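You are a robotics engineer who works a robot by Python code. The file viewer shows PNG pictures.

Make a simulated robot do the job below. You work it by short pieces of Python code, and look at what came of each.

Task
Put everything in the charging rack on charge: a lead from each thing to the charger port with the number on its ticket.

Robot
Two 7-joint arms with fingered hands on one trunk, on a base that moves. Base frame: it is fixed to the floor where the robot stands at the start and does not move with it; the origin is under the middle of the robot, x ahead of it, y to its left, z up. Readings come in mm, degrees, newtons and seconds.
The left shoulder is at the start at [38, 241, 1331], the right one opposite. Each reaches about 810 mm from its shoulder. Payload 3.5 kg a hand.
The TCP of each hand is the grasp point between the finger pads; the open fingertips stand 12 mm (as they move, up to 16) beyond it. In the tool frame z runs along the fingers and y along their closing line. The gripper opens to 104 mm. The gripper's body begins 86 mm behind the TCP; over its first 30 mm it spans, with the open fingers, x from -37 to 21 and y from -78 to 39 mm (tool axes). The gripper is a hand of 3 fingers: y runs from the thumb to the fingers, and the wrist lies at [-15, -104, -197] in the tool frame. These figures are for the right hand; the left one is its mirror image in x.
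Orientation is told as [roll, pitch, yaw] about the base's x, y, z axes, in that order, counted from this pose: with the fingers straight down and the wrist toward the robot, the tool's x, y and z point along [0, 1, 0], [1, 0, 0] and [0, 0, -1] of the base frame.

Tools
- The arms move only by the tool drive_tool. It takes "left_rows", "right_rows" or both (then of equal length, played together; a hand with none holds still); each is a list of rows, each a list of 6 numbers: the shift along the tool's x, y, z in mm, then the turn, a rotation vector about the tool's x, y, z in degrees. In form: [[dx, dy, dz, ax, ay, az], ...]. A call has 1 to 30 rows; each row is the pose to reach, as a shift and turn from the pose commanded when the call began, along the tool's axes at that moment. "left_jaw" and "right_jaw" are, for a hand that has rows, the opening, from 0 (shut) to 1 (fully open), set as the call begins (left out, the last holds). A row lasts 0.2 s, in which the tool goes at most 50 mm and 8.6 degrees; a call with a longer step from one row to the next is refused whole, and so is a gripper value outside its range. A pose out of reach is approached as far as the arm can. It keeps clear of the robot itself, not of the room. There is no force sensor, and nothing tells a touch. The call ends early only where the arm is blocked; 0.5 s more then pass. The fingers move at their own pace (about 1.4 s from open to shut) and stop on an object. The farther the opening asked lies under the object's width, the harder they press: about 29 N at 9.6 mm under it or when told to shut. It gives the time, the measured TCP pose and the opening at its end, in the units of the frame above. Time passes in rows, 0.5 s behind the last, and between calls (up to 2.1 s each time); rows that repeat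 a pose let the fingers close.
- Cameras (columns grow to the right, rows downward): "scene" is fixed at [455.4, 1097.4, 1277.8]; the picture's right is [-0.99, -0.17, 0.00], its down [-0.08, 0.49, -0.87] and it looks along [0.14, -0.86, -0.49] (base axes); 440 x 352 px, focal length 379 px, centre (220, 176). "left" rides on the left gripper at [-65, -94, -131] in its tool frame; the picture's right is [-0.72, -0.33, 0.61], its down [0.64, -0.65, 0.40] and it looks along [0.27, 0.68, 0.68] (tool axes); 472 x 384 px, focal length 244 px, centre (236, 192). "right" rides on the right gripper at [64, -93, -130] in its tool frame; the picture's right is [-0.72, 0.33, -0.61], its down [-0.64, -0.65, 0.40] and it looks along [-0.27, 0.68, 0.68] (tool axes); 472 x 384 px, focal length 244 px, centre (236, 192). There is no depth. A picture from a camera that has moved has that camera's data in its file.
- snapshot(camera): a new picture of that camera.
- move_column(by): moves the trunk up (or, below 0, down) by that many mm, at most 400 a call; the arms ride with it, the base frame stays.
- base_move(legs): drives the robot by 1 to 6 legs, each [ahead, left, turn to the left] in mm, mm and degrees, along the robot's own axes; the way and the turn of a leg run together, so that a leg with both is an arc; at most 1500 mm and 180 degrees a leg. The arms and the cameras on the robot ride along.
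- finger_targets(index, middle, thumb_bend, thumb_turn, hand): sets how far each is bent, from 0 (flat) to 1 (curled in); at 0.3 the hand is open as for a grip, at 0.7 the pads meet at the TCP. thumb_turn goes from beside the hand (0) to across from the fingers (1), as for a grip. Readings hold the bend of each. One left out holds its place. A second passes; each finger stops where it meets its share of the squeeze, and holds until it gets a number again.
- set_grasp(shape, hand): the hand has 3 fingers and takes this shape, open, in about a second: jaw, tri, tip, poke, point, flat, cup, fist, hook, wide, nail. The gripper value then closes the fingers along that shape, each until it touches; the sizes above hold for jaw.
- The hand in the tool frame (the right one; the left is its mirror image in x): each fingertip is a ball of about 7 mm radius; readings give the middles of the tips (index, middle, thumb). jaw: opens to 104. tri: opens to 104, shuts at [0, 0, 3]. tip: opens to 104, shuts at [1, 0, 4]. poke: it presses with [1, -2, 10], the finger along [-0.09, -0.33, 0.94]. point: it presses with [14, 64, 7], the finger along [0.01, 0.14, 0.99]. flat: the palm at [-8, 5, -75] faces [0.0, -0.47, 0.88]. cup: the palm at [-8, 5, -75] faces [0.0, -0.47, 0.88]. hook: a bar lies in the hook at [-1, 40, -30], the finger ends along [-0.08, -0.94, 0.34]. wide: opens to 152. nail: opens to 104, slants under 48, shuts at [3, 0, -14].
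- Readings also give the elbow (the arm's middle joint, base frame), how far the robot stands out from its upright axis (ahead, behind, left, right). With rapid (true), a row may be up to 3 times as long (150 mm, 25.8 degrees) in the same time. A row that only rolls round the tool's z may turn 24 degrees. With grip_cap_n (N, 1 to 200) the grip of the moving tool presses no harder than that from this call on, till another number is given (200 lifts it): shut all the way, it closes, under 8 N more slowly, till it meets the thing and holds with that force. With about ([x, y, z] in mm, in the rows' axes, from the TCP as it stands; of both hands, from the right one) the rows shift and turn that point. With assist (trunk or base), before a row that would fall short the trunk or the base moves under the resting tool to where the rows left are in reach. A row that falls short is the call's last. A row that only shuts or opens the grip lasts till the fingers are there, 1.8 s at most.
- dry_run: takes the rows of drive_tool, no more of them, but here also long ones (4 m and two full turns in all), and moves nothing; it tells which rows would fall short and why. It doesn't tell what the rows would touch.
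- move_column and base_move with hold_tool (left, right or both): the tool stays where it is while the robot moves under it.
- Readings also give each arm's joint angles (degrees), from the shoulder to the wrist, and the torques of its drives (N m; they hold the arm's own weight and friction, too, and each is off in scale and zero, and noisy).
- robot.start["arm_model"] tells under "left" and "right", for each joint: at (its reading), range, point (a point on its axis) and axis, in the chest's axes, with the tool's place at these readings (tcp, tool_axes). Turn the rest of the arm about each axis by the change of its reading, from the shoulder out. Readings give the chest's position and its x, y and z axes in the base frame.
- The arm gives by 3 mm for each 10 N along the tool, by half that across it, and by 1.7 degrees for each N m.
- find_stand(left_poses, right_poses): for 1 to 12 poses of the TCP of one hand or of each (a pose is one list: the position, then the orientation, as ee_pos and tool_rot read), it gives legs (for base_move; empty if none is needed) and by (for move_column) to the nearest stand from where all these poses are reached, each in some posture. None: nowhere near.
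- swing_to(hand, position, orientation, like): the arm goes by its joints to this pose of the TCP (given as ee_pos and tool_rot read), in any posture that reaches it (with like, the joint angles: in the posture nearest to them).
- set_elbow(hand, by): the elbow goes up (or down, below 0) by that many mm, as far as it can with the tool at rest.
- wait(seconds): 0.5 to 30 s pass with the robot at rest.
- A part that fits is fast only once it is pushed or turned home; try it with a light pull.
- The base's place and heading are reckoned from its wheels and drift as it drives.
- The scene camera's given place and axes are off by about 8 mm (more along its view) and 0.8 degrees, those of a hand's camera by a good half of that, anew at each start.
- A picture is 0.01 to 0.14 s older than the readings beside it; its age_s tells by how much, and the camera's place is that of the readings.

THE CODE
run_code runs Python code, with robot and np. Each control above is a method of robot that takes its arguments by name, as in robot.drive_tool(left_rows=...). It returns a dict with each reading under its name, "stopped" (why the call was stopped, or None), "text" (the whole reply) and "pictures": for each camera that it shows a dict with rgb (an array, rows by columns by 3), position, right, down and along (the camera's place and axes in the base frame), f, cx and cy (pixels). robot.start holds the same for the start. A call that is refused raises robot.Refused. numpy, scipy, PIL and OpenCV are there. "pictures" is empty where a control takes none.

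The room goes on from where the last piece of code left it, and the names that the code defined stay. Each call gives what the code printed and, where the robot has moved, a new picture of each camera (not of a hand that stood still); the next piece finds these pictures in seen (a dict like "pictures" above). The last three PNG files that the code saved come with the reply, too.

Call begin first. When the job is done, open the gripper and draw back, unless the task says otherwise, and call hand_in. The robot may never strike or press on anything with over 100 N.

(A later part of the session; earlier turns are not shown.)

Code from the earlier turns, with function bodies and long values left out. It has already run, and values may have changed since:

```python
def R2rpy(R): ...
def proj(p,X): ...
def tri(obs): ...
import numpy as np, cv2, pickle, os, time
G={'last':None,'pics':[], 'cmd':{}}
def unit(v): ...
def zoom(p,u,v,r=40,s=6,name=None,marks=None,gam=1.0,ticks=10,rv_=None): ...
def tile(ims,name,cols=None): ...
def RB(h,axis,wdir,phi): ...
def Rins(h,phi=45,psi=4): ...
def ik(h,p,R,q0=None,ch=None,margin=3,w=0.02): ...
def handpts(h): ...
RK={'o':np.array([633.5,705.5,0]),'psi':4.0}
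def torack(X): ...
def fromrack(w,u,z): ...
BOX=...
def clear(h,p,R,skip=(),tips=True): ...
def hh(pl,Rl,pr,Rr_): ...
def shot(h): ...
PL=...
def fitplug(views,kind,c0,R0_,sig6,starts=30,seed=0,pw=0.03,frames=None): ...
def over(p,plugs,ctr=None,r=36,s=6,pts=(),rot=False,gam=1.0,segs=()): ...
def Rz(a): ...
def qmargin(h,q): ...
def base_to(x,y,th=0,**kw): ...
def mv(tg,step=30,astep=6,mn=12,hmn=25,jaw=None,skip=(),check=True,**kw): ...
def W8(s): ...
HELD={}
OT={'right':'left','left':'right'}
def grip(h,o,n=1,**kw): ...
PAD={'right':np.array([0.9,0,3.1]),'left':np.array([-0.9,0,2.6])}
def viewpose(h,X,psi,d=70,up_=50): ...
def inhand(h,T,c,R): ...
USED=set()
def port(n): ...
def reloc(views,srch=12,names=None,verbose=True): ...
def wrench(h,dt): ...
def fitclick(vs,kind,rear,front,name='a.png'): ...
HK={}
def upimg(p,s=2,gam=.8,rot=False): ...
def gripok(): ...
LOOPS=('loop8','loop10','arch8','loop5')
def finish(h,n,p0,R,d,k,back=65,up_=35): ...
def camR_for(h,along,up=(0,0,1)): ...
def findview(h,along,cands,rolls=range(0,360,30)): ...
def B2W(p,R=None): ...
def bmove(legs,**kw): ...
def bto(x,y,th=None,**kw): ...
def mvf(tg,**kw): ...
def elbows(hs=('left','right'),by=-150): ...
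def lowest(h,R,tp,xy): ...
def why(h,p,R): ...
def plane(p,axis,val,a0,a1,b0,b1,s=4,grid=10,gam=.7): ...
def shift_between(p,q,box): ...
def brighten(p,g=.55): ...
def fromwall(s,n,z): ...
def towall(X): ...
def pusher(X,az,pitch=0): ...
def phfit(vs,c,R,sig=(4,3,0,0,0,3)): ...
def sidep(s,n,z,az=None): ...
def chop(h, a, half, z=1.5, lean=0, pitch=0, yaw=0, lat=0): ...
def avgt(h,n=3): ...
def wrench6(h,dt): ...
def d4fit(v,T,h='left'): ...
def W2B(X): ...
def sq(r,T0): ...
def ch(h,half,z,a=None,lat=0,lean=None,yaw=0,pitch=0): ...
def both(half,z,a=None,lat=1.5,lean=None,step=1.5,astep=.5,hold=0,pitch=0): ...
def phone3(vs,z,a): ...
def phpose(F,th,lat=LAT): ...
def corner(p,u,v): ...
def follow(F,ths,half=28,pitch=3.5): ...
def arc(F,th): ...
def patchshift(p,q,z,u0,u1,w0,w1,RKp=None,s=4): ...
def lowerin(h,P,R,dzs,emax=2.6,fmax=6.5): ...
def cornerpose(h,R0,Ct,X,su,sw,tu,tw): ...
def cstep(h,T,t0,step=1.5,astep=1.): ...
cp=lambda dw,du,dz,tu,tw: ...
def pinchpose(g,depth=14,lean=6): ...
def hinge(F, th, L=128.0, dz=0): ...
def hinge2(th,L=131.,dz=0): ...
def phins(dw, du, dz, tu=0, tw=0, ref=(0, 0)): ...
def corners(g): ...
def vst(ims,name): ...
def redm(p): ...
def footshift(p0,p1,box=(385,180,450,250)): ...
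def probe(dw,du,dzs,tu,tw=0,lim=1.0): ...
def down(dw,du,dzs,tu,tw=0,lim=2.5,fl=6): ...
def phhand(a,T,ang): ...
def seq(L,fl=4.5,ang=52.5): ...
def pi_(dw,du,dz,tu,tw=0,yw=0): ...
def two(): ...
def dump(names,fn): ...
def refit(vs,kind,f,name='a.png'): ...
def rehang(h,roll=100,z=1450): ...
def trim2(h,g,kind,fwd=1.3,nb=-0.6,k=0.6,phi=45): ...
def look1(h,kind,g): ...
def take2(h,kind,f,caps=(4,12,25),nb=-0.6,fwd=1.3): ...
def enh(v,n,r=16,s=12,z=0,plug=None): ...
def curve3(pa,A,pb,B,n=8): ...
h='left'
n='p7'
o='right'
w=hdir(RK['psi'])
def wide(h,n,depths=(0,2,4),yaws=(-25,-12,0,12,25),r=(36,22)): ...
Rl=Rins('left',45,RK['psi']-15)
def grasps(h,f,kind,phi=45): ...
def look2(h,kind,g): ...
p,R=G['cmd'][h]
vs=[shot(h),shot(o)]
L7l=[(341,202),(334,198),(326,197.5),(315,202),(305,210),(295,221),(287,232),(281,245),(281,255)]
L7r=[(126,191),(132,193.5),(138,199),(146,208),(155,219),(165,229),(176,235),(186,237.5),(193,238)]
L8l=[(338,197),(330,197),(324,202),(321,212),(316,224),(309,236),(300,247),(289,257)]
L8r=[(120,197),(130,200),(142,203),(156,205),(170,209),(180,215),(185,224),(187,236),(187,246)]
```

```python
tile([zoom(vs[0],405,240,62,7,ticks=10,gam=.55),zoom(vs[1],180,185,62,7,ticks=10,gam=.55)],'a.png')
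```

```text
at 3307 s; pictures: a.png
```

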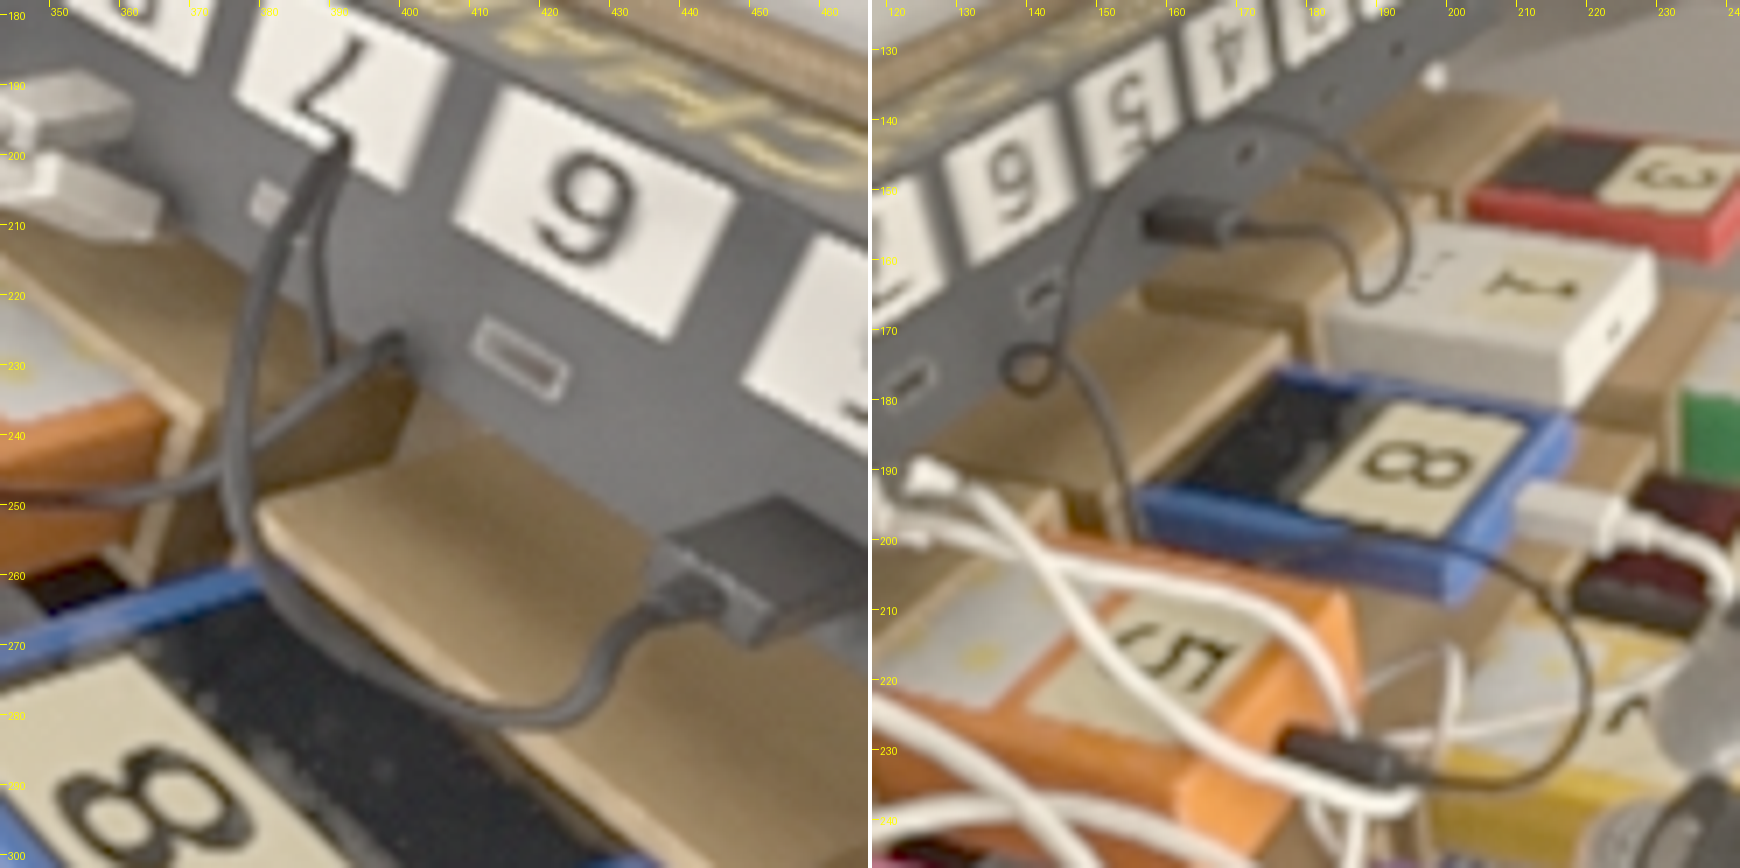

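```python
Kl=[(432,266),(424,279),(414,280.5),(400,276),(388,268),(380,259),(376.5,248),(377,236),(380,220),(385,207),(391,199)]
Kr=[(172,155.5),(180,156),(185,159),(188,165.5),(192,165),(194.5,158),(191,148),(183,141.5),(172,139),(161,142.5),(152,151),(146.5,162),(144.5,172)]
curve3(vs[0],Kl,vs[1],Kr);print()
curve3(vs[0],[(390,232),(378,243),(365,249),(345,249),(330,250),(310,258),(290,265),(275,266),(266,261)],vs[1],[(144,174),(149,179),(153,188),(156,200),(165,203),(180,200),(195,199),(207,203),(216,211),(220,222),(215,232),(205,235),(194,233.5)])
```

```text
(432, 266) [[-2.0, 183.0, 833.0], [-18.0, 174.0, 854.0]]
(424, 279) [[6.0, 179.0, 844.0], [-5.0, 173.0, 857.0]]
(414, 280.5) [[11.0, 183.0, 849.0], [-0.0, 177.0, 862.0]]
(400, 276) [[9.0, 190.0, 859.0], [5.0, 188.0, 863.0]]
(388, 268) [[3.0, 198.0, 868.0]]
(380, 259) [[-1.0, 207.0, 869.0], [-4.0, 205.0, 873.0]]
(376.5, 248) [[-8.0, 215.0, 868.0], [-17.0, 208.0, 879.0]]
(377, 236) [[-19.0, 220.0, 866.0], [-28.0, 211.0, 879.0]]
(380, 220) [[-27.0, 231.0, 854.0], [-42.0, 217.0, 874.0]]
(385, 207) [[-50.0, 224.0, 863.0], [-24.0, 252.0, 823.0]]
(391, 199) [[-49.0, 234.0, 844.0], [-46.0, 238.0, 839.0]]

(390, 232) [[11.0, 246.0, 808.0]]
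(378, 243) [[28.0, 249.0, 818.0]]
(365, 249) [[42.0, 257.0, 826.0]]
(345, 249) [[42.0, 265.0, 851.0]]
(330, 250) [[32.0, 262.0, 878.0]]
(310, 258) [[30.0, 257.0, 911.0]]
(290, 265) [[37.0, 261.0, 934.0], [70.0, 288.0, 914.0]]
(275, 266) [[46.0, 273.0, 947.0], [63.0, 287.0, 937.0]]
(266, 261) [[53.0, 291.0, 949.0]]
at 3307 s; pictures: none, as the robot has not moved
```

```python
Xc=fromrack(-28,212,878);Rc_=Rins('left',25,RK['psi']-15);pc=Xc+Rc_@np.array([0,0,9.])
print(clear('left',pc,Rc_,LOOPS),hh(pc,Rc_,*G['cmd']['right']))
mv({h:[(pc+[0,0,70],Rc_),(pc+[0,0,35],Rc_)]},step=14,skip=LOOPS,jaw={h:0.3})
mv({h:(pc,Rc_)},step=7,skip=LOOPS,mn=5)
vs=[shot('left'),shot('right')]
tile([over(v,[],Xc,r=60,s=5,pts=[Xc],gam=.55) for v in vs],'a.png')
```

```text
(40.7, 'front', 13) 165.04138772540603
at 3310 s; pictures: scene, left, a.png
```

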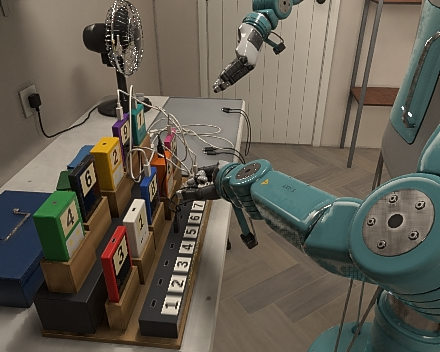

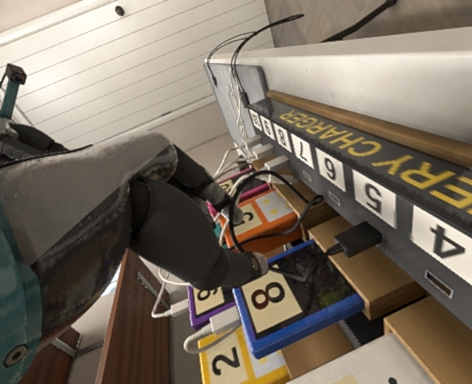

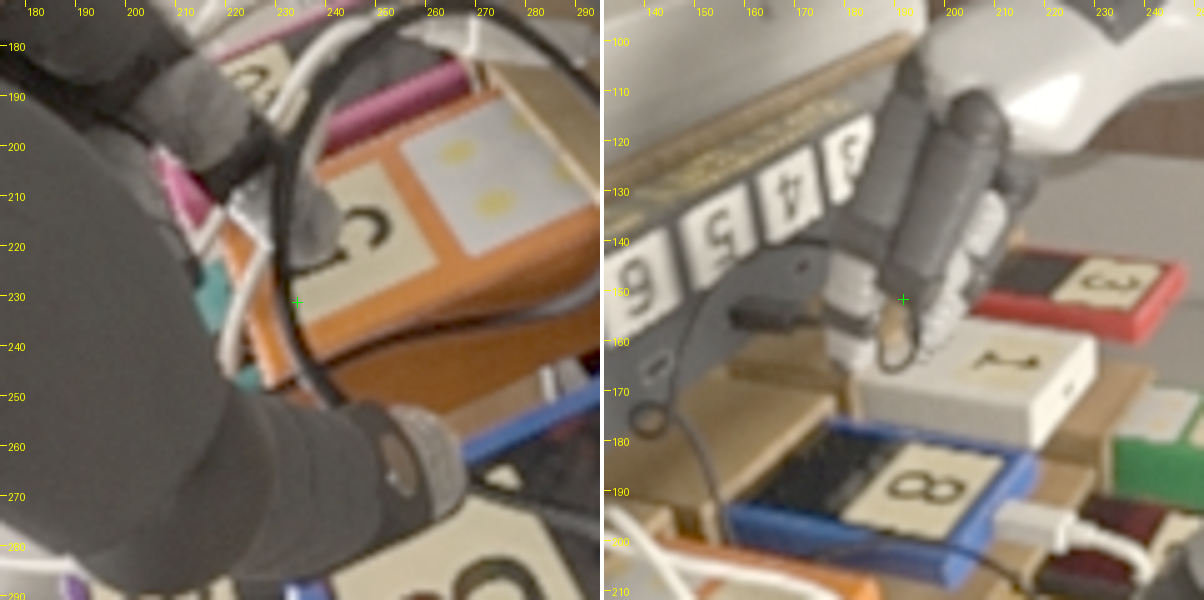

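```python
r=grip(h,0.0,grip_cap_n=4);print(r['left_fingertips'])
t0=avgt(h,1)
r=mv({h:(fromrack(-22,228,915),Rc_)},step=6,skip=LOOPS);print(wrench(h,np.array(r['left_joint torques'])-t0).round(1),r['left_fingertips'])
vs=[shot('left'),shot('right')]
tile([over(v,[],fromrack(-10,220,870),r=90,s=4,gam=.55) for v in vs],'a.png')
```

```text
[[-1.6, 5.0, 5.1], [8.5, -2.9, -46.1], [-0.5, -7.2, 3.8]]
[-1.3 -0.4 -0.2] [[-2.0, 3.5, 4.0], [9.7, -3.4, -55.4], [-1.3, -6.3, 3.9]]
at 3315 s; pictures: scene, left, a.png
```

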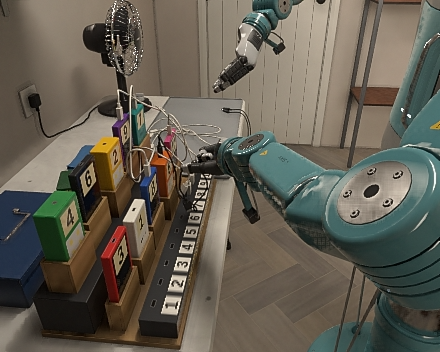

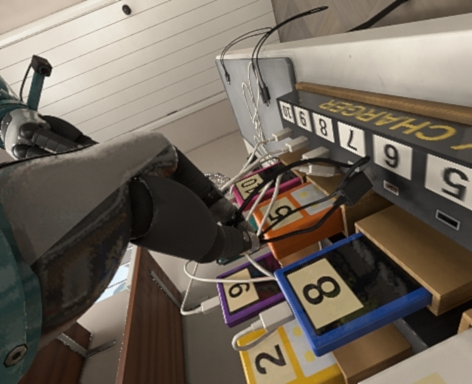

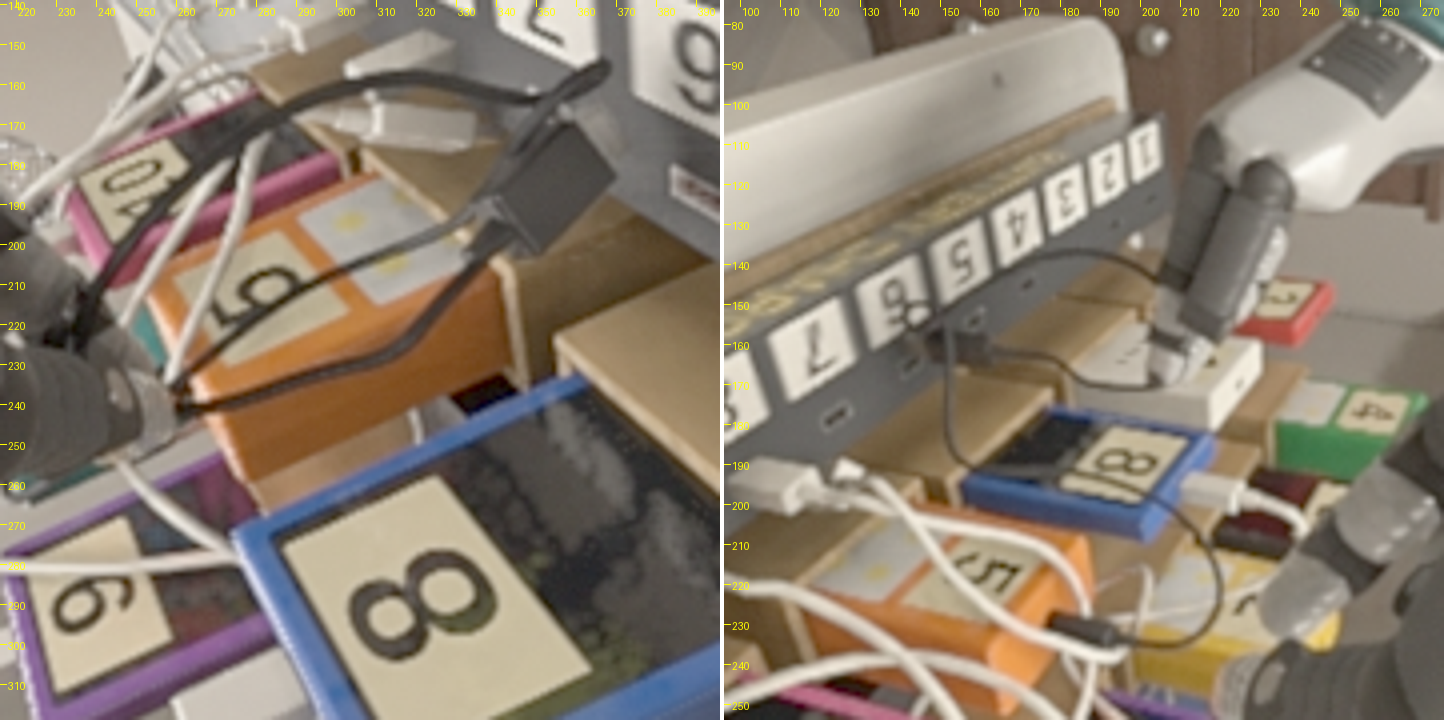

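```python
USED.discard('p5');BOX.pop('p5');open('/workdir/notes.txt','a').write('MISHAP t=3315: pulled p5 plug out while moving black cord (cord does NOT slide in a cage). p7 plug loose near p8.\n')
grip(h,0.0,grip_cap_n=12)
mv({o:(fromrack(-70,450,1060),Rins('right',45,RK['psi']+20))},step=15,skip=LOOPS)
mv({h:[(fromrack(-25,228,980),Rc_),(fromrack(-10,225,1080),Rins('left',40,RK['psi']-15)),(fromrack(20,220,1160),Rins('left',45,RK['psi']-15))]},step=10,skip=LOOPS);W8(2)
vs=[shot('left'),shot('right')];print(G['last']['left_fingertips'])
tile([upimg(v,2,rot=True) for v in vs],'a.png',2)
```

```text
[[-3.3, 2.4, 4.5], [9.2, -2.3, -58.6], [0.1, -3.3, 3.0]]
at 3325 s; pictures: scene, right, left, a.png
```

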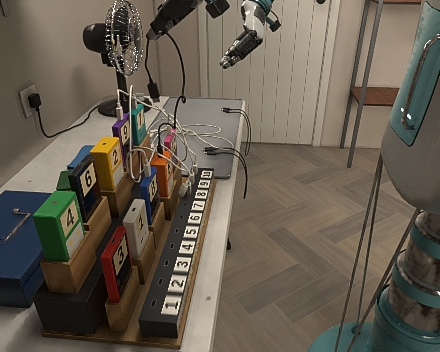

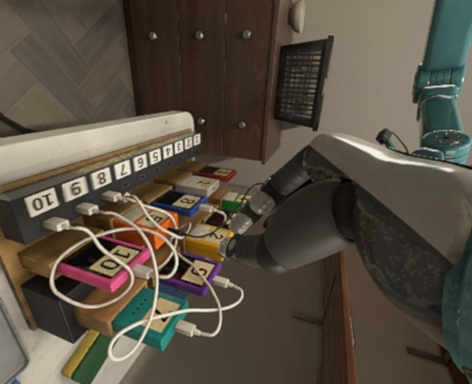

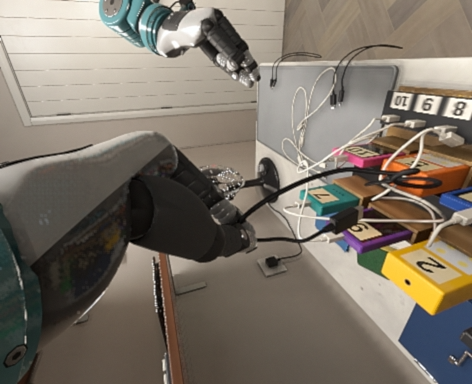

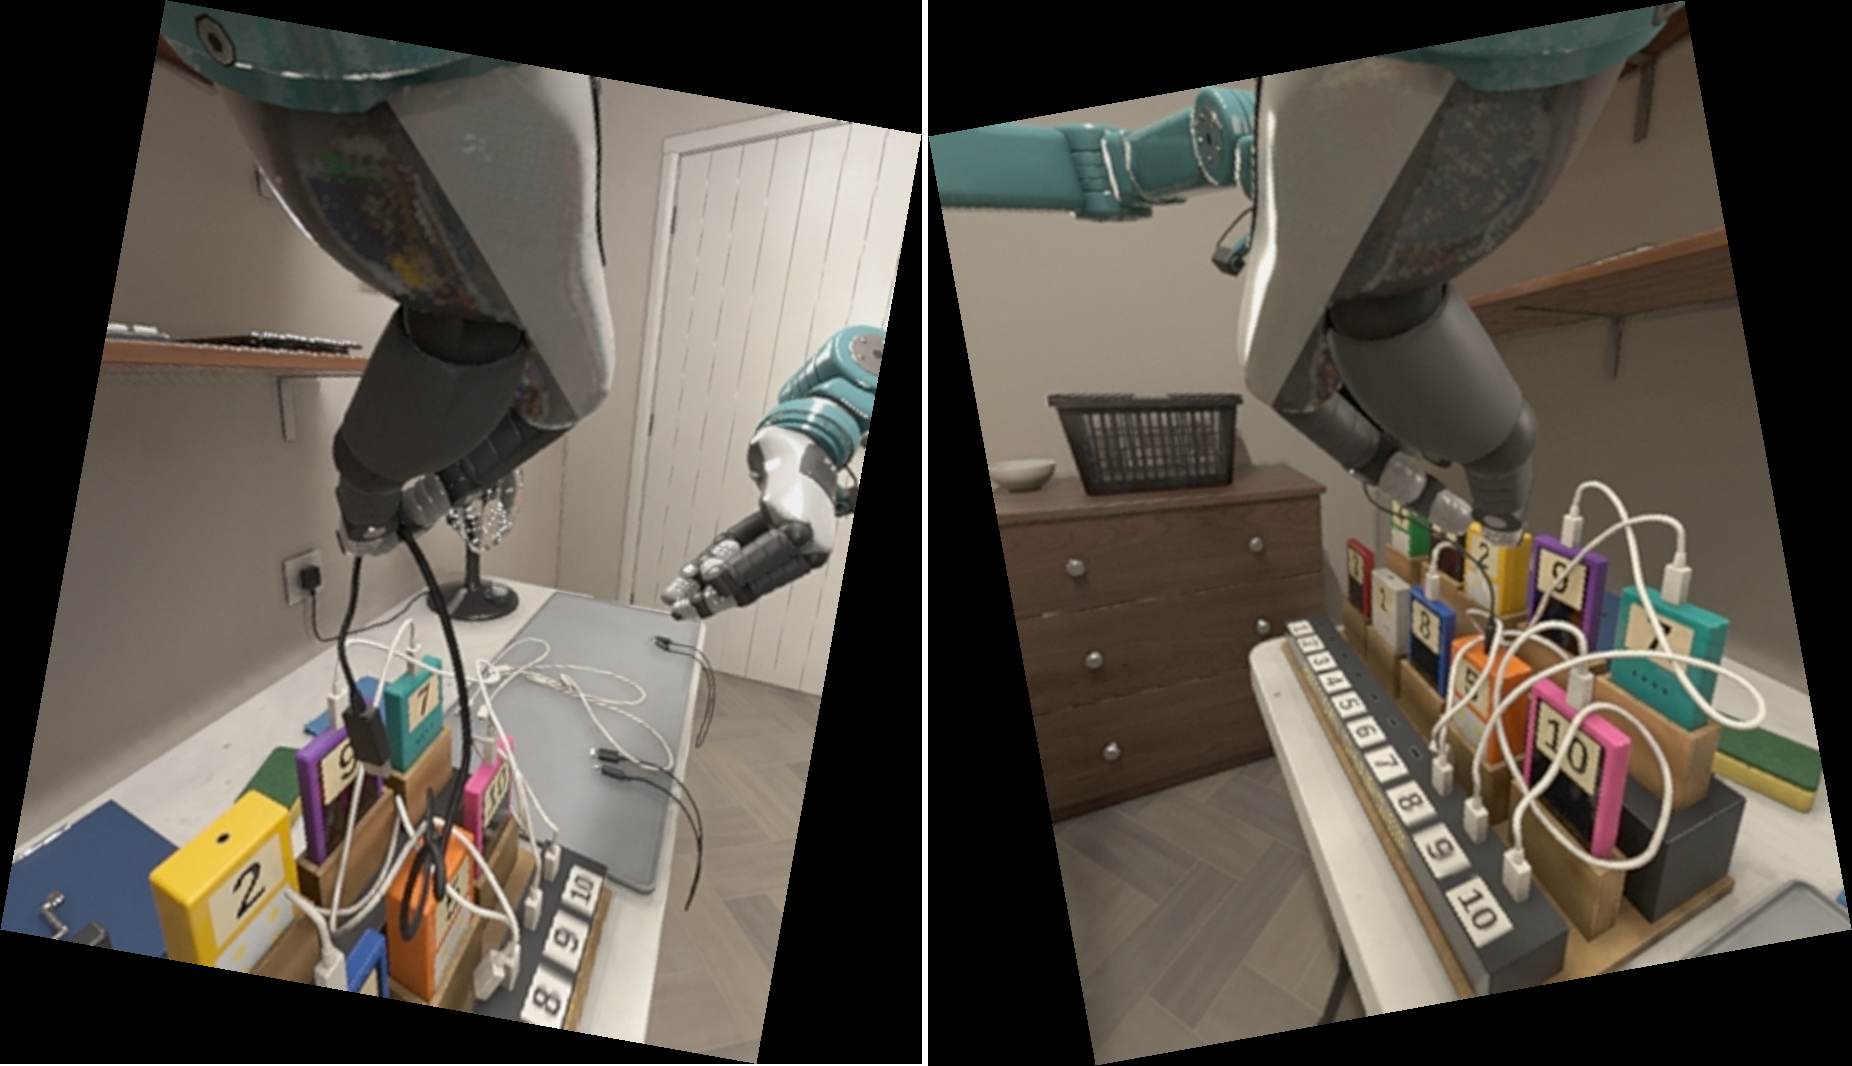

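```python
Rq=Rins('left',45,RK['psi']-15)
mv({h:[(fromrack(40,230,1205),Rq),(fromrack(135,225,1205),Rq)],o:(fromrack(-60,440,1080),Rins('right',45,RK['psi']+5))},step=10,skip=LOOPS);W8(1)
mv({h:[(fromrack(140,190,1150),Rq),(fromrack(125,165,1110),Rq)]},step=10,skip=LOOPS);W8(2)
vs=[shot('left'),shot('right')];print(G['last']['left_fingertips'])
tile([upimg(v,2,rot=True) for v in vs],'a.png',2)
```

```text
[[-3.3, 2.4, 4.5], [9.2, -2.3, -58.6], [0.1, -3.3, 3.0]]
at 3334 s; pictures: scene, right, left, a.png
```

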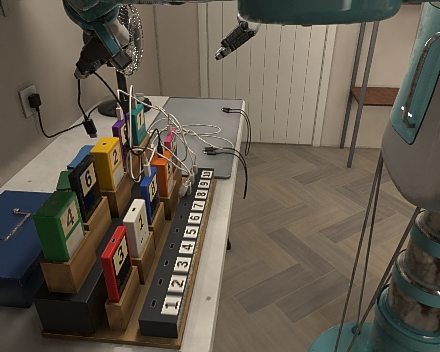

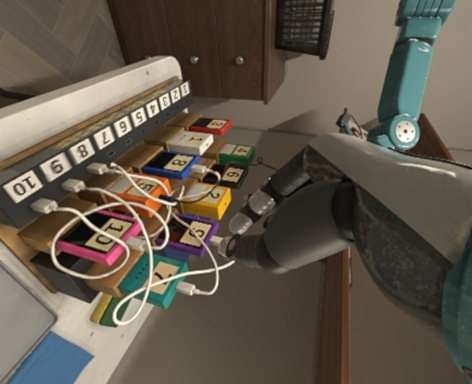

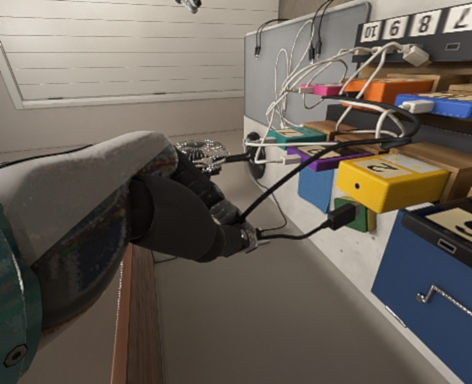

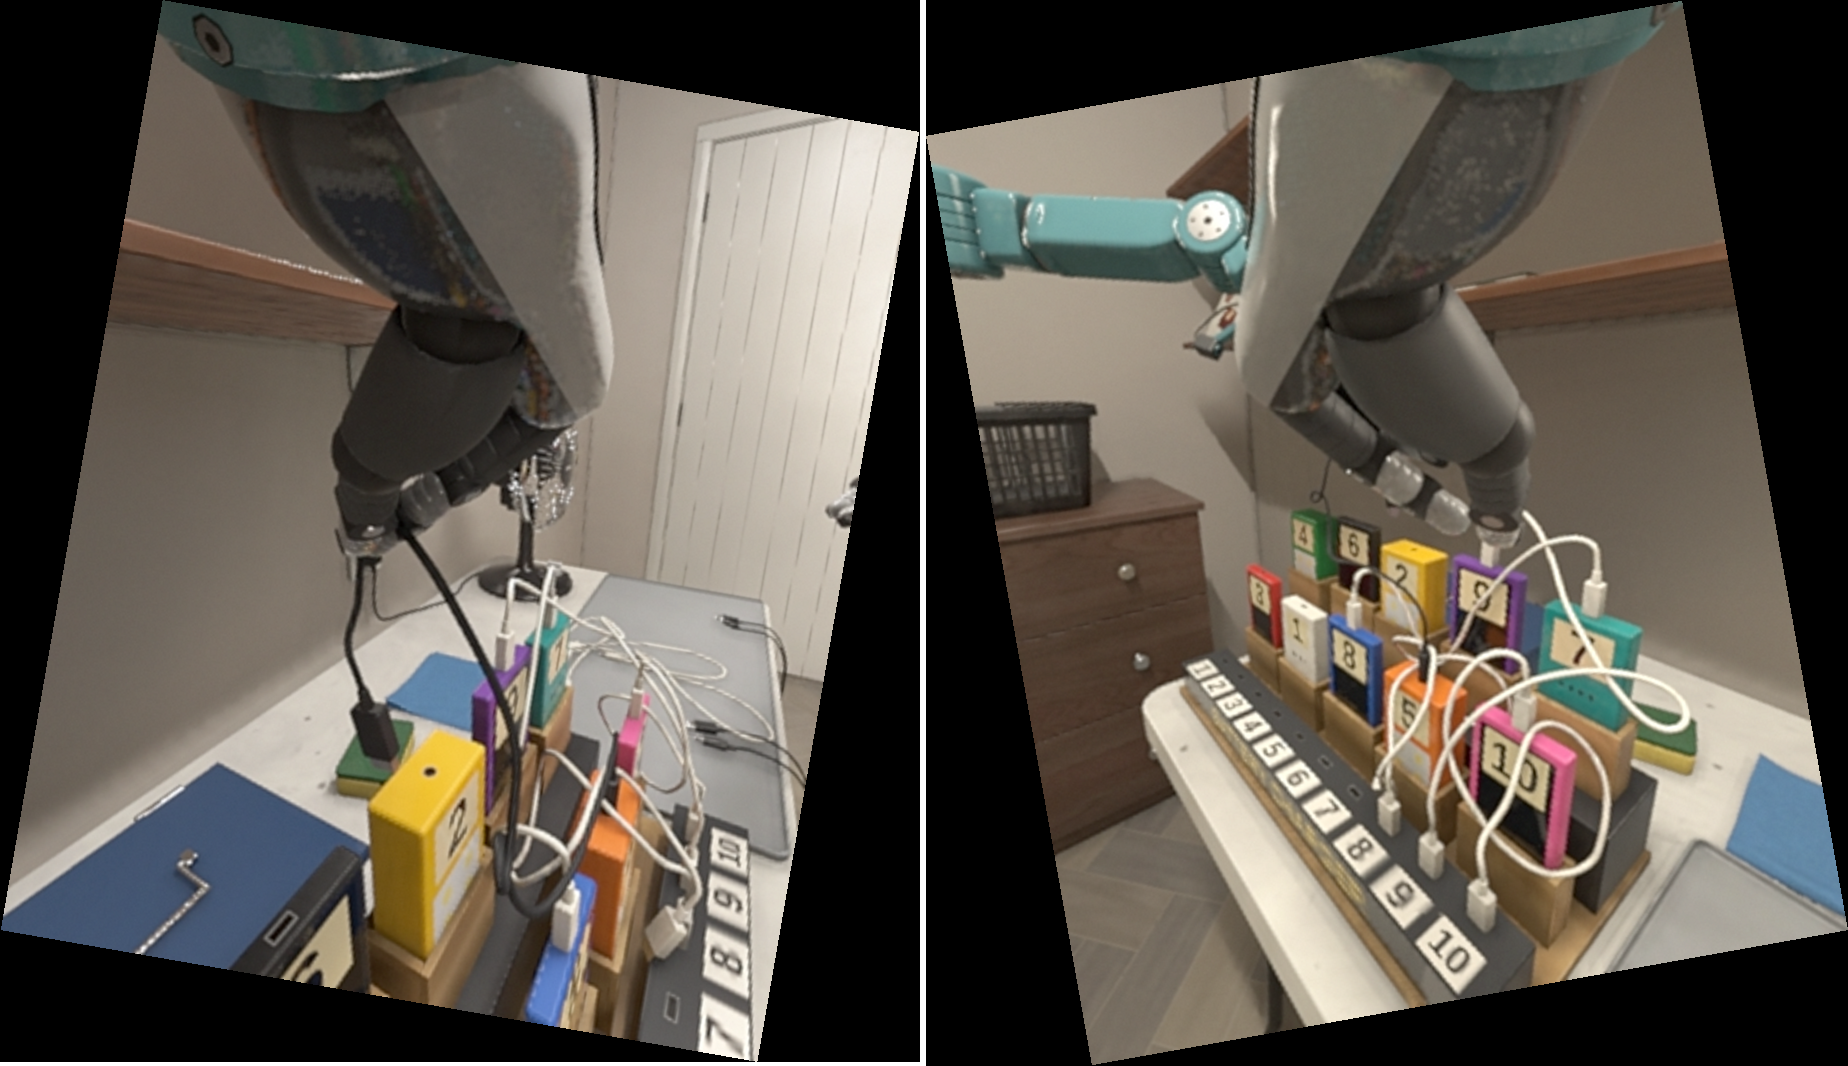

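```python
Rq=Rins('left',45,RK['psi']-25)
mv({h:[(fromrack(70,150,1085),Rq),(fromrack(-10,150,1065),Rq),(fromrack(-45,155,1060),Rq)]},step=9,skip=LOOPS)
base_to(100,520,hold_tool='both');W8(2)
vl=shot('left');T=G['cmd'][h];d=unit(vl['along']+vl['right']*(343-236)/244+vl['down']*(219-192)/244)
for D in (180,200,220,240): print(D,torack(vl['position']+D*d).round(),np.linalg.norm(vl['position']+D*d-T[0]).round())
upimg(vl,2).save('a.png')
```

```text
180 [-57. 125. 997.] 70.0
200 [-49. 138. 985.] 77.0
220 [-41. 151. 972.] 87.0
240 [-32. 164. 960.] 101.0
at 3344 s; pictures: scene, left, a.png
```

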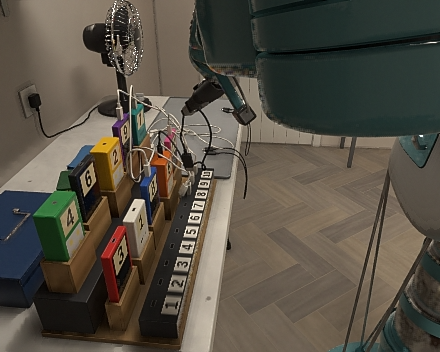

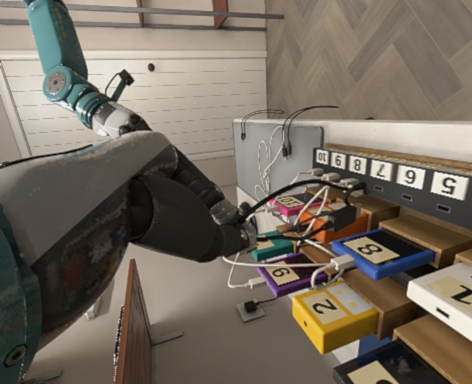

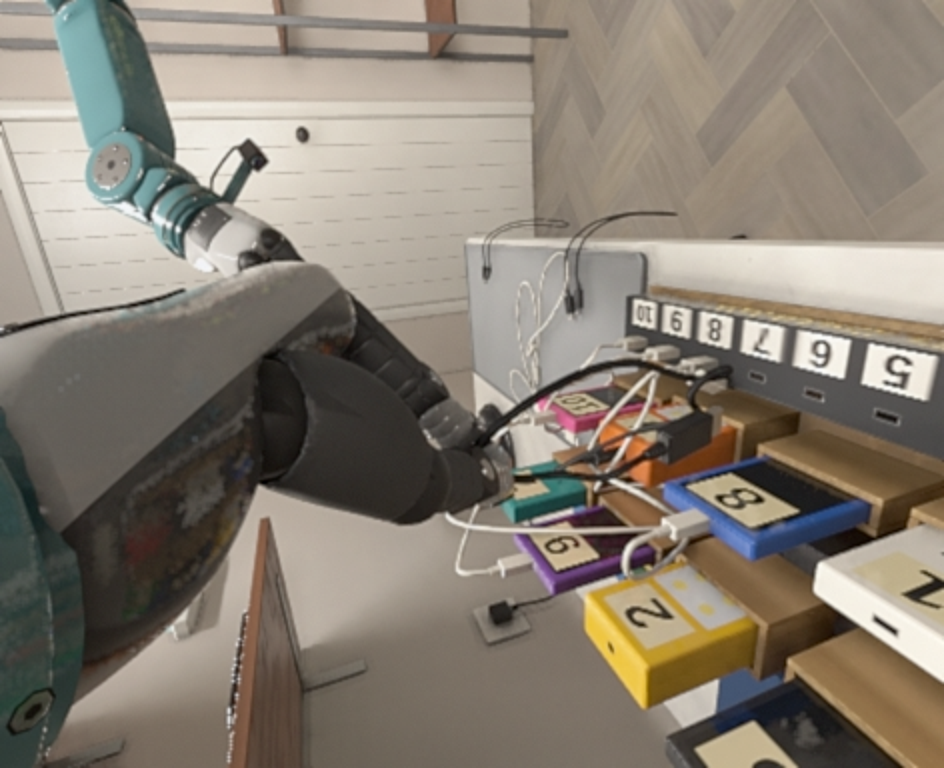

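```python
X=fromrack(-41,151,972);vl=[]
for ps_ in (45,15):
    p,R=viewpose('right',X,ps_,d=95,up_=35);print(hh(*G['cmd']['left'],p,R))
    mv({'right':(p,R)},step=14,skip=LOOPS,hmn=15);W8(1);vl.append(shot('right'))
vl.append(shot('left'))
tile([zoom(v,*proj(v,X),r_,s,ticks=10,gam=.6) for v,r_,s in zip(vl,(60,60,42),(4,4,6))],'a.png')
```

```text
55.21343964331811
45.76483954351822
at 3352 s; pictures: scene, right, a.png
```

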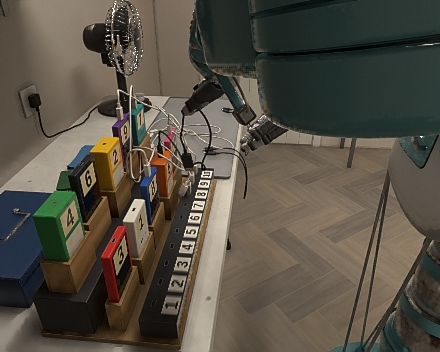

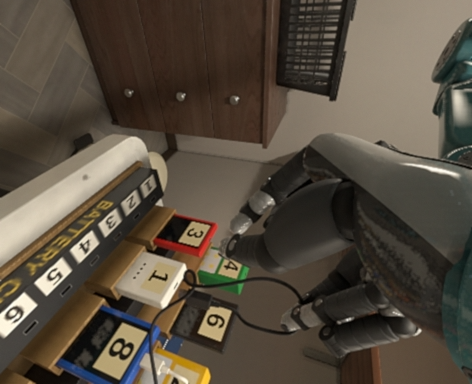

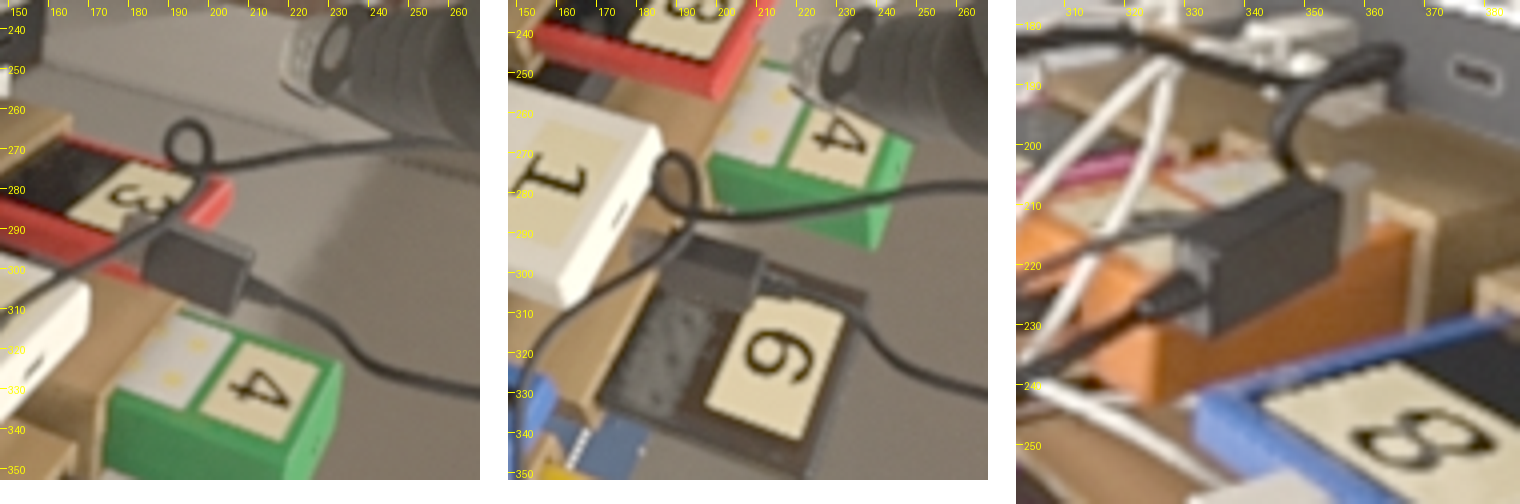

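```python
f=fitclick(vl,'A',[(208,303.5),(210,301),(333,222.5)],[(185,295.5),(187,296),(352,213)])
L=grasps('right',f,'A');print(torack(f[0]))
curve3(vl[0],[(250,268),(225,271),(205,275),(190,275),(183,270),(189,263),(194,276),(183,287),(160,302)],vl[1],[(268,279),(245,281),(220,285),(200,286),(189,284),(185,276),(189,270),(194,276),(194,287),(185,297),(170,305),(155,317),(149,335)])
```

```text
A L 24.2 [1.15, 1.37, 0.83] [0.93, 1.42, 1.19] c [586.2  590.78 964.75] axis [-0.13 -0.12 -0.98] az 88 [2.2, 2.17, 2.37, 2.49, 2.38, 2.2] 2.51
1 [-38.  -7. 177.] z [-0.07  0.61 -0.79] ik 25.5 -15 clr (44.0, 'd5plug', 9) hh 13
-1 [-52.   7.  -3.] z [-0.12 -0.79 -0.61] ik 64.8 3 clr (74.3, 'front', 1) hh -35
[-36.04 159.61 965.17]
(250, 268) [[-78.0, 151.0, 1011.0]]
(225, 271) [[-72.0, 158.0, 988.0]]
(205, 275) [[-63.0, 159.0, 969.0]]
(190, 275) [[-54.0, 152.0, 950.0], [-45.0, 136.0, 943.0], [-70.0, 178.0, 962.0]]
(183, 270) [[-79.0, 189.0, 961.0]]
(189, 263) [[-88.0, 191.0, 966.0]]
(194, 276) [[-58.0, 157.0, 957.0], [-48.0, 140.0, 949.0], [-66.0, 172.0, 964.0]]
(183, 287) [[-28.0, 135.0, 935.0], [-24.0, 129.0, 932.0], [-52.0, 172.0, 954.0]]
(160, 302) [[-35.0, 180.0, 935.0]]
at 3352 s; pictures: a.png
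```

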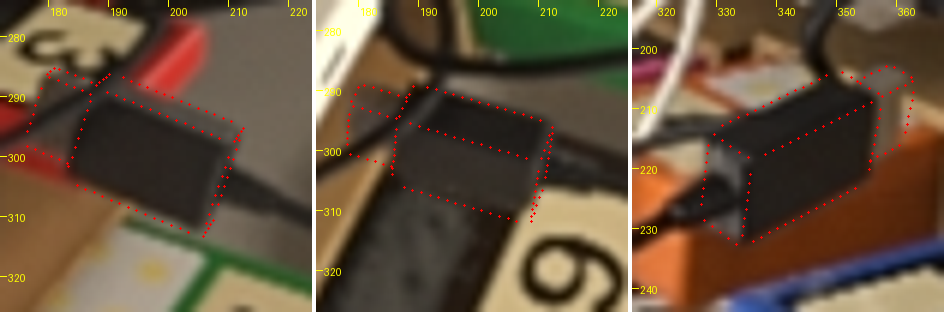

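```python
tp,tR=G['cmd']['left'];dl=-52;newp=fromrack(-60,165,1085)
c=newp+Rz(dl)@(f[0]-tp);Rp=Rz(dl)@f[1]
mv({'right':viewpose('right',c,45,d=115,up_=20)},step=12,skip=LOOPS,hmn=15)
mv({'left':(newp,Rz(dl)@tR)},step=8,astep=4,skip=LOOPS,hmn=15);W8(3)
vl=[shot('right')];mv({'right':viewpose('right',c,15,d=95,up_=30)},step=14,skip=LOOPS,hmn=15);W8(1);vl+=[shot('right'),shot('left')]
f=fitplug(vl,'A',c,Rp,[4,4,4,8,5,5],90,pw=0.01);f=fitplug(vl,'A',f[0],f[1],[1,1,1,5,3,3],14,pw=0.01);print(f[0]-c,f[2])
tile([over(v,[('A',f[0],f[1])],r=r_,s=s,gam=.6) for v,r_,s in zip(vl,(60,60,42),(4,4,6))],'a.png');L=grasps('right',f,'A')
```

```text
[20.76 11.01  2.87] 2.74
1 [-54.  -3. 147.] z [ 0.41  0.7  -0.58] ik 0.0 3 clr (90.2, 'd8plug', 13) hh 21
-1 [-36.   3. -33.] z [-0.36 -0.46 -0.81] ik 56.2 3 clr (87.8, 'd8plug', 1) hh -54
at 3362 s; pictures: scene, right, left, a.png
```

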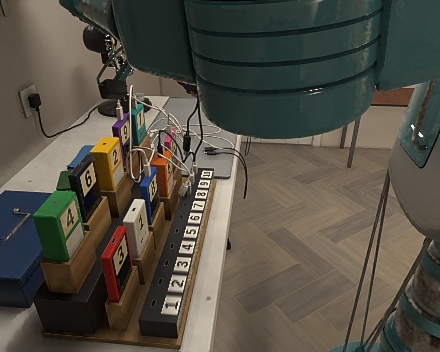

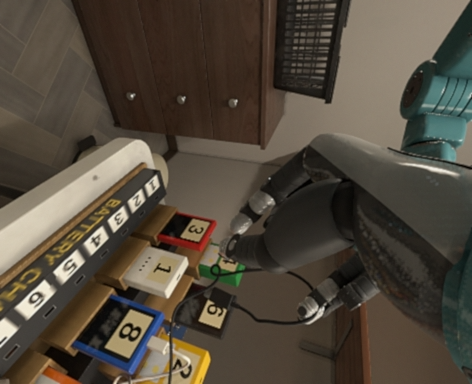

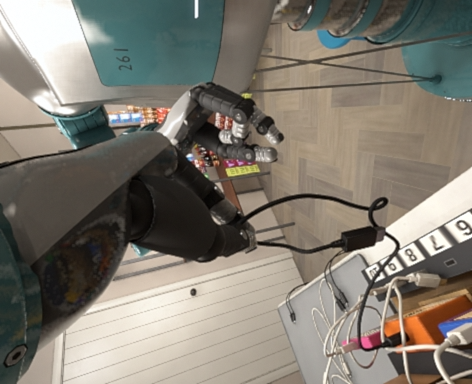

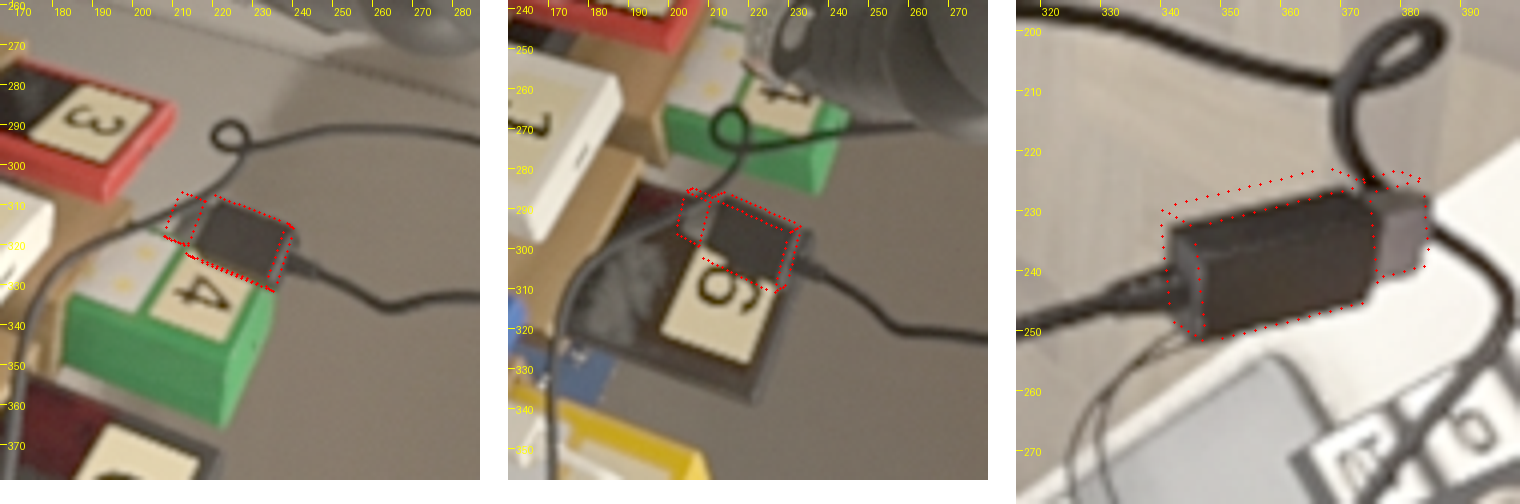

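```python
tp,tR=G['cmd']['left'];newp=fromrack(-90,345,1095);d_=newp-tp;dl=-8
c=newp+Rz(dl)@(f[0]-tp);Rp=Rz(dl)@f[1]
base_to(90,480,hold_tool='both')
mv({'right':viewpose('right',c,45,d=105,up_=30),'left':(newp,Rz(dl)@tR)},step=9,astep=4,skip=LOOPS,hmn=15);W8(3)
vl=[shot('right')];mv({'right':viewpose('right',c,15,d=95,up_=35)},step=14,skip=LOOPS,hmn=15);W8(1);vl+=[shot('right'),shot('left')]
f=fitplug(vl,'A',c,Rp,[5,5,5,10,6,6],90,pw=0.01);f=fitplug(vl,'A',f[0],f[1],[1,1,1,5,3,3],14,pw=0.01);print(f[0]-c,f[2])
tile([over(v,[('A',f[0],f[1])],r=r_,s=s,gam=.6) for v,r_,s in zip(vl,(60,60,60),(4,4,4))],'a.png');L=grasps('right',f,'A')
```

```text
[-15.1   -7.61  -2.98] 2.94
1 [-37.  -6. 113.] z [ 0.52  0.32 -0.79] ik 0.0 12 clr (137.1, 'd10plug', 13) hh 7
-1 [-53.   6. -67.] z [-0.76 -0.26 -0.6 ] ik 32.5 3 clr (73.3, 'back', 9) hh -21
at 3375 s; pictures: scene, right, left, a.png
```

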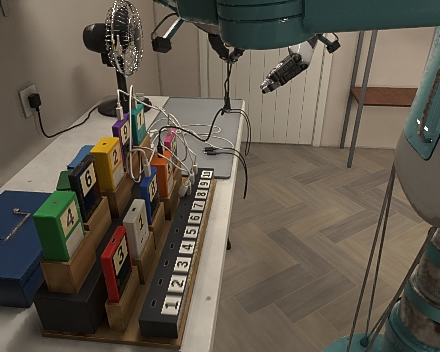

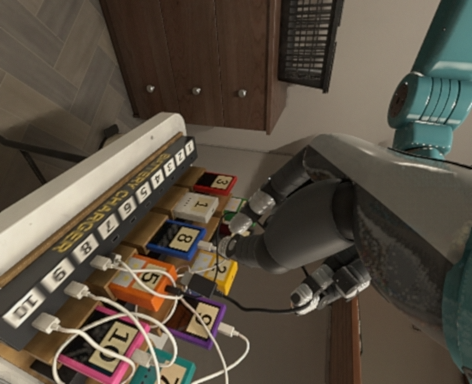

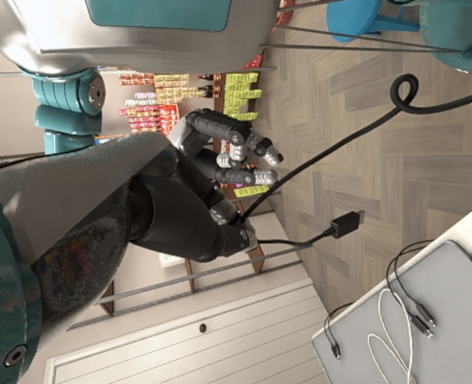

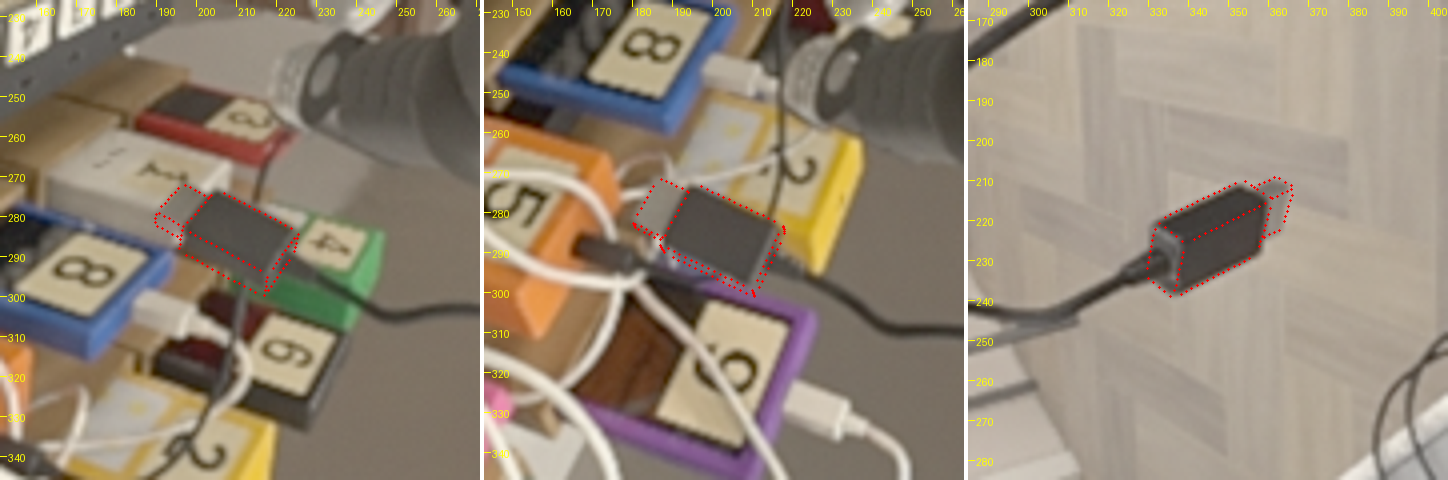

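```python
A=handpts('left');B=handpts('right');pl,RL_=G['cmd']['left']
for phi in (45,41,37):
    R=RB('right',f[1][:,0],f[1][:,1],phi);p=f[0]-2*f[1][:,0]-R@PAD['right']
    D=np.linalg.norm((pl+A[:,:3]@RL_.T)[:,None]-(p+B[:,:3]@R.T)[None],axis=-1)-A[:,3][:,None]-B[:,3][None];i,j=np.unravel_index(D.argmin(),D.shape);print(phi,D.min().round(),A[i],B[j])
print(B)
```

```text
45 7.0 [-3.3  2.4  4.5  7. ] [ -8.  15. -90.  30.]
41 13.0 [-3.3  2.4  4.5  7. ] [ -8.  15. -90.  30.]
37 19.0 [-3.3  2.4  4.5  7. ] [ -8.  15. -90.  30.]
[[   0.     0.   -45.    22. ]
 [  -5.    35.   -45.    18. ]
 [   0.   -35.   -50.    20. ]
 [  -8.    15.   -90.    30. ]
 [  -8.   -20.   -95.    32. ]
 [  -8.   -50.  -100.    32. ]
 [ -10.   -55.  -140.    42. ]
 [ -15.   -80.  -165.    48. ]
 [ -15.  -104.  -197.    55. ]
 [  64.   -93.  -130.    24. ]
 [  35.   -85.  -140.    24. ]
 [   1.     9.5    3.9    7. ]
 [  -7.7   -2.6  -46.6    7. ]
 [   0.   -10.     3.6    7. ]]
at 3375 s; pictures: none, as the robot has not moved
```

```python
code='''
def look2(h,kind,g):
    W8(1);vs=[shot(h),shot(OT[h])];k=kind!='B';g1=fitplug(vs[:1],kind,g[0],g[1],[1.2,1.2,1.0,3*k,2,2],14);g=fitplug(vs,kind,g[0],g[1],[1.2,1.2,1.0,3*k,2,2],14)
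    print('one',inhand(h,vs[0]['T'],g1[0],g1[1]),g1[2]);print('two',inhand(h,vs[0]['T'],g[0],g[1]),g[2]);return g,[over(a,[(kind,g[0],g[1])],r=30,s=5,gam=.6) for a in vs]
def appr(h,kind,f,R,hmn=3,fwd=1.5,back=50,mn=8):
    HK[h]=kind;p=f[0]-fwd*f[1][:,0]-R@PAD[h];n=unit(R[:,2]-f[1][:,0]*(f[1][:,0]@R[:,2]))
    mv({h:(p-back*n,R)},step=14,skip=LOOPS,hmn=hmn,mn=mn,jaw={h:(PL[kind]['W']+17)/104},grip_cap_n=200);mv({h:(p,R)},step=8,skip=LOOPS,hmn=hmn,mn=mn)
    return look2(h,kind,f)
def grasps(h,f,kind,phi=45):
    L=[]
    for k in (1,-1):
        R=RB(h,f[1][:,0],k*f[1][:,1],phi);q,e=ik(h,f[0],R,margin=3);d=hh(f[0],R,*G['cmd']['right']) if h=='left' else hh(*G['cmd']['left'],f[0],R)
        print(k,R2rpy(R).round(),'z',R[:,2].round(2),'ik',round(e,1),round(qmargin(h,q)),'clr',clear(h,f[0],R,LOOPS),'hh',round(d));L.append(R)
    return L
def curve3(pa,A,pb,B,n=8):
    from scipy.interpolate import interp1d
    def dens(P,m):
        P=np.array(P,float);t=np.r_[0,np.cumsum(np.linalg.norm(np.diff(P,axis=0),axis=1))];return interp1d(t,P,axis=0)(np.linspace(0,t[-1],m))
    Bd=dens(B,120)
    for a in A:
        r=[tri([(pa,*a),(pb,*b)]) for b in Bd];e=np.array([max(x[1]) for x in r]);ii=[i for i in range(len(e)) if e[i]<1.2 and e[i]<=e[max(i-1,0)] and e[i]<=e[min(i+1,len(e)-1)]]
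        print(a,[torack(r[i][0]).round().tolist() for i in ii])
'''
open('/workdir/lib32.py','a').write(code);exec(code)
g,ims=appr('right','A',f,RB('right',f[1][:,0],f[1][:,1],43));tile(ims,'a.png')
```

```text
one {'fwd': 2.1, 'y': -0.0, 'n': -0.1, 'phi': 42.7, 'skew': 1.0, 'roll': -2.1} 2.54
two {'fwd': 1.6, 'y': -0.2, 'n': -0.8, 'phi': 43.0, 'skew': -0.9, 'roll': -1.1} 3.14
at 3380 s; pictures: scene, right, a.png
```

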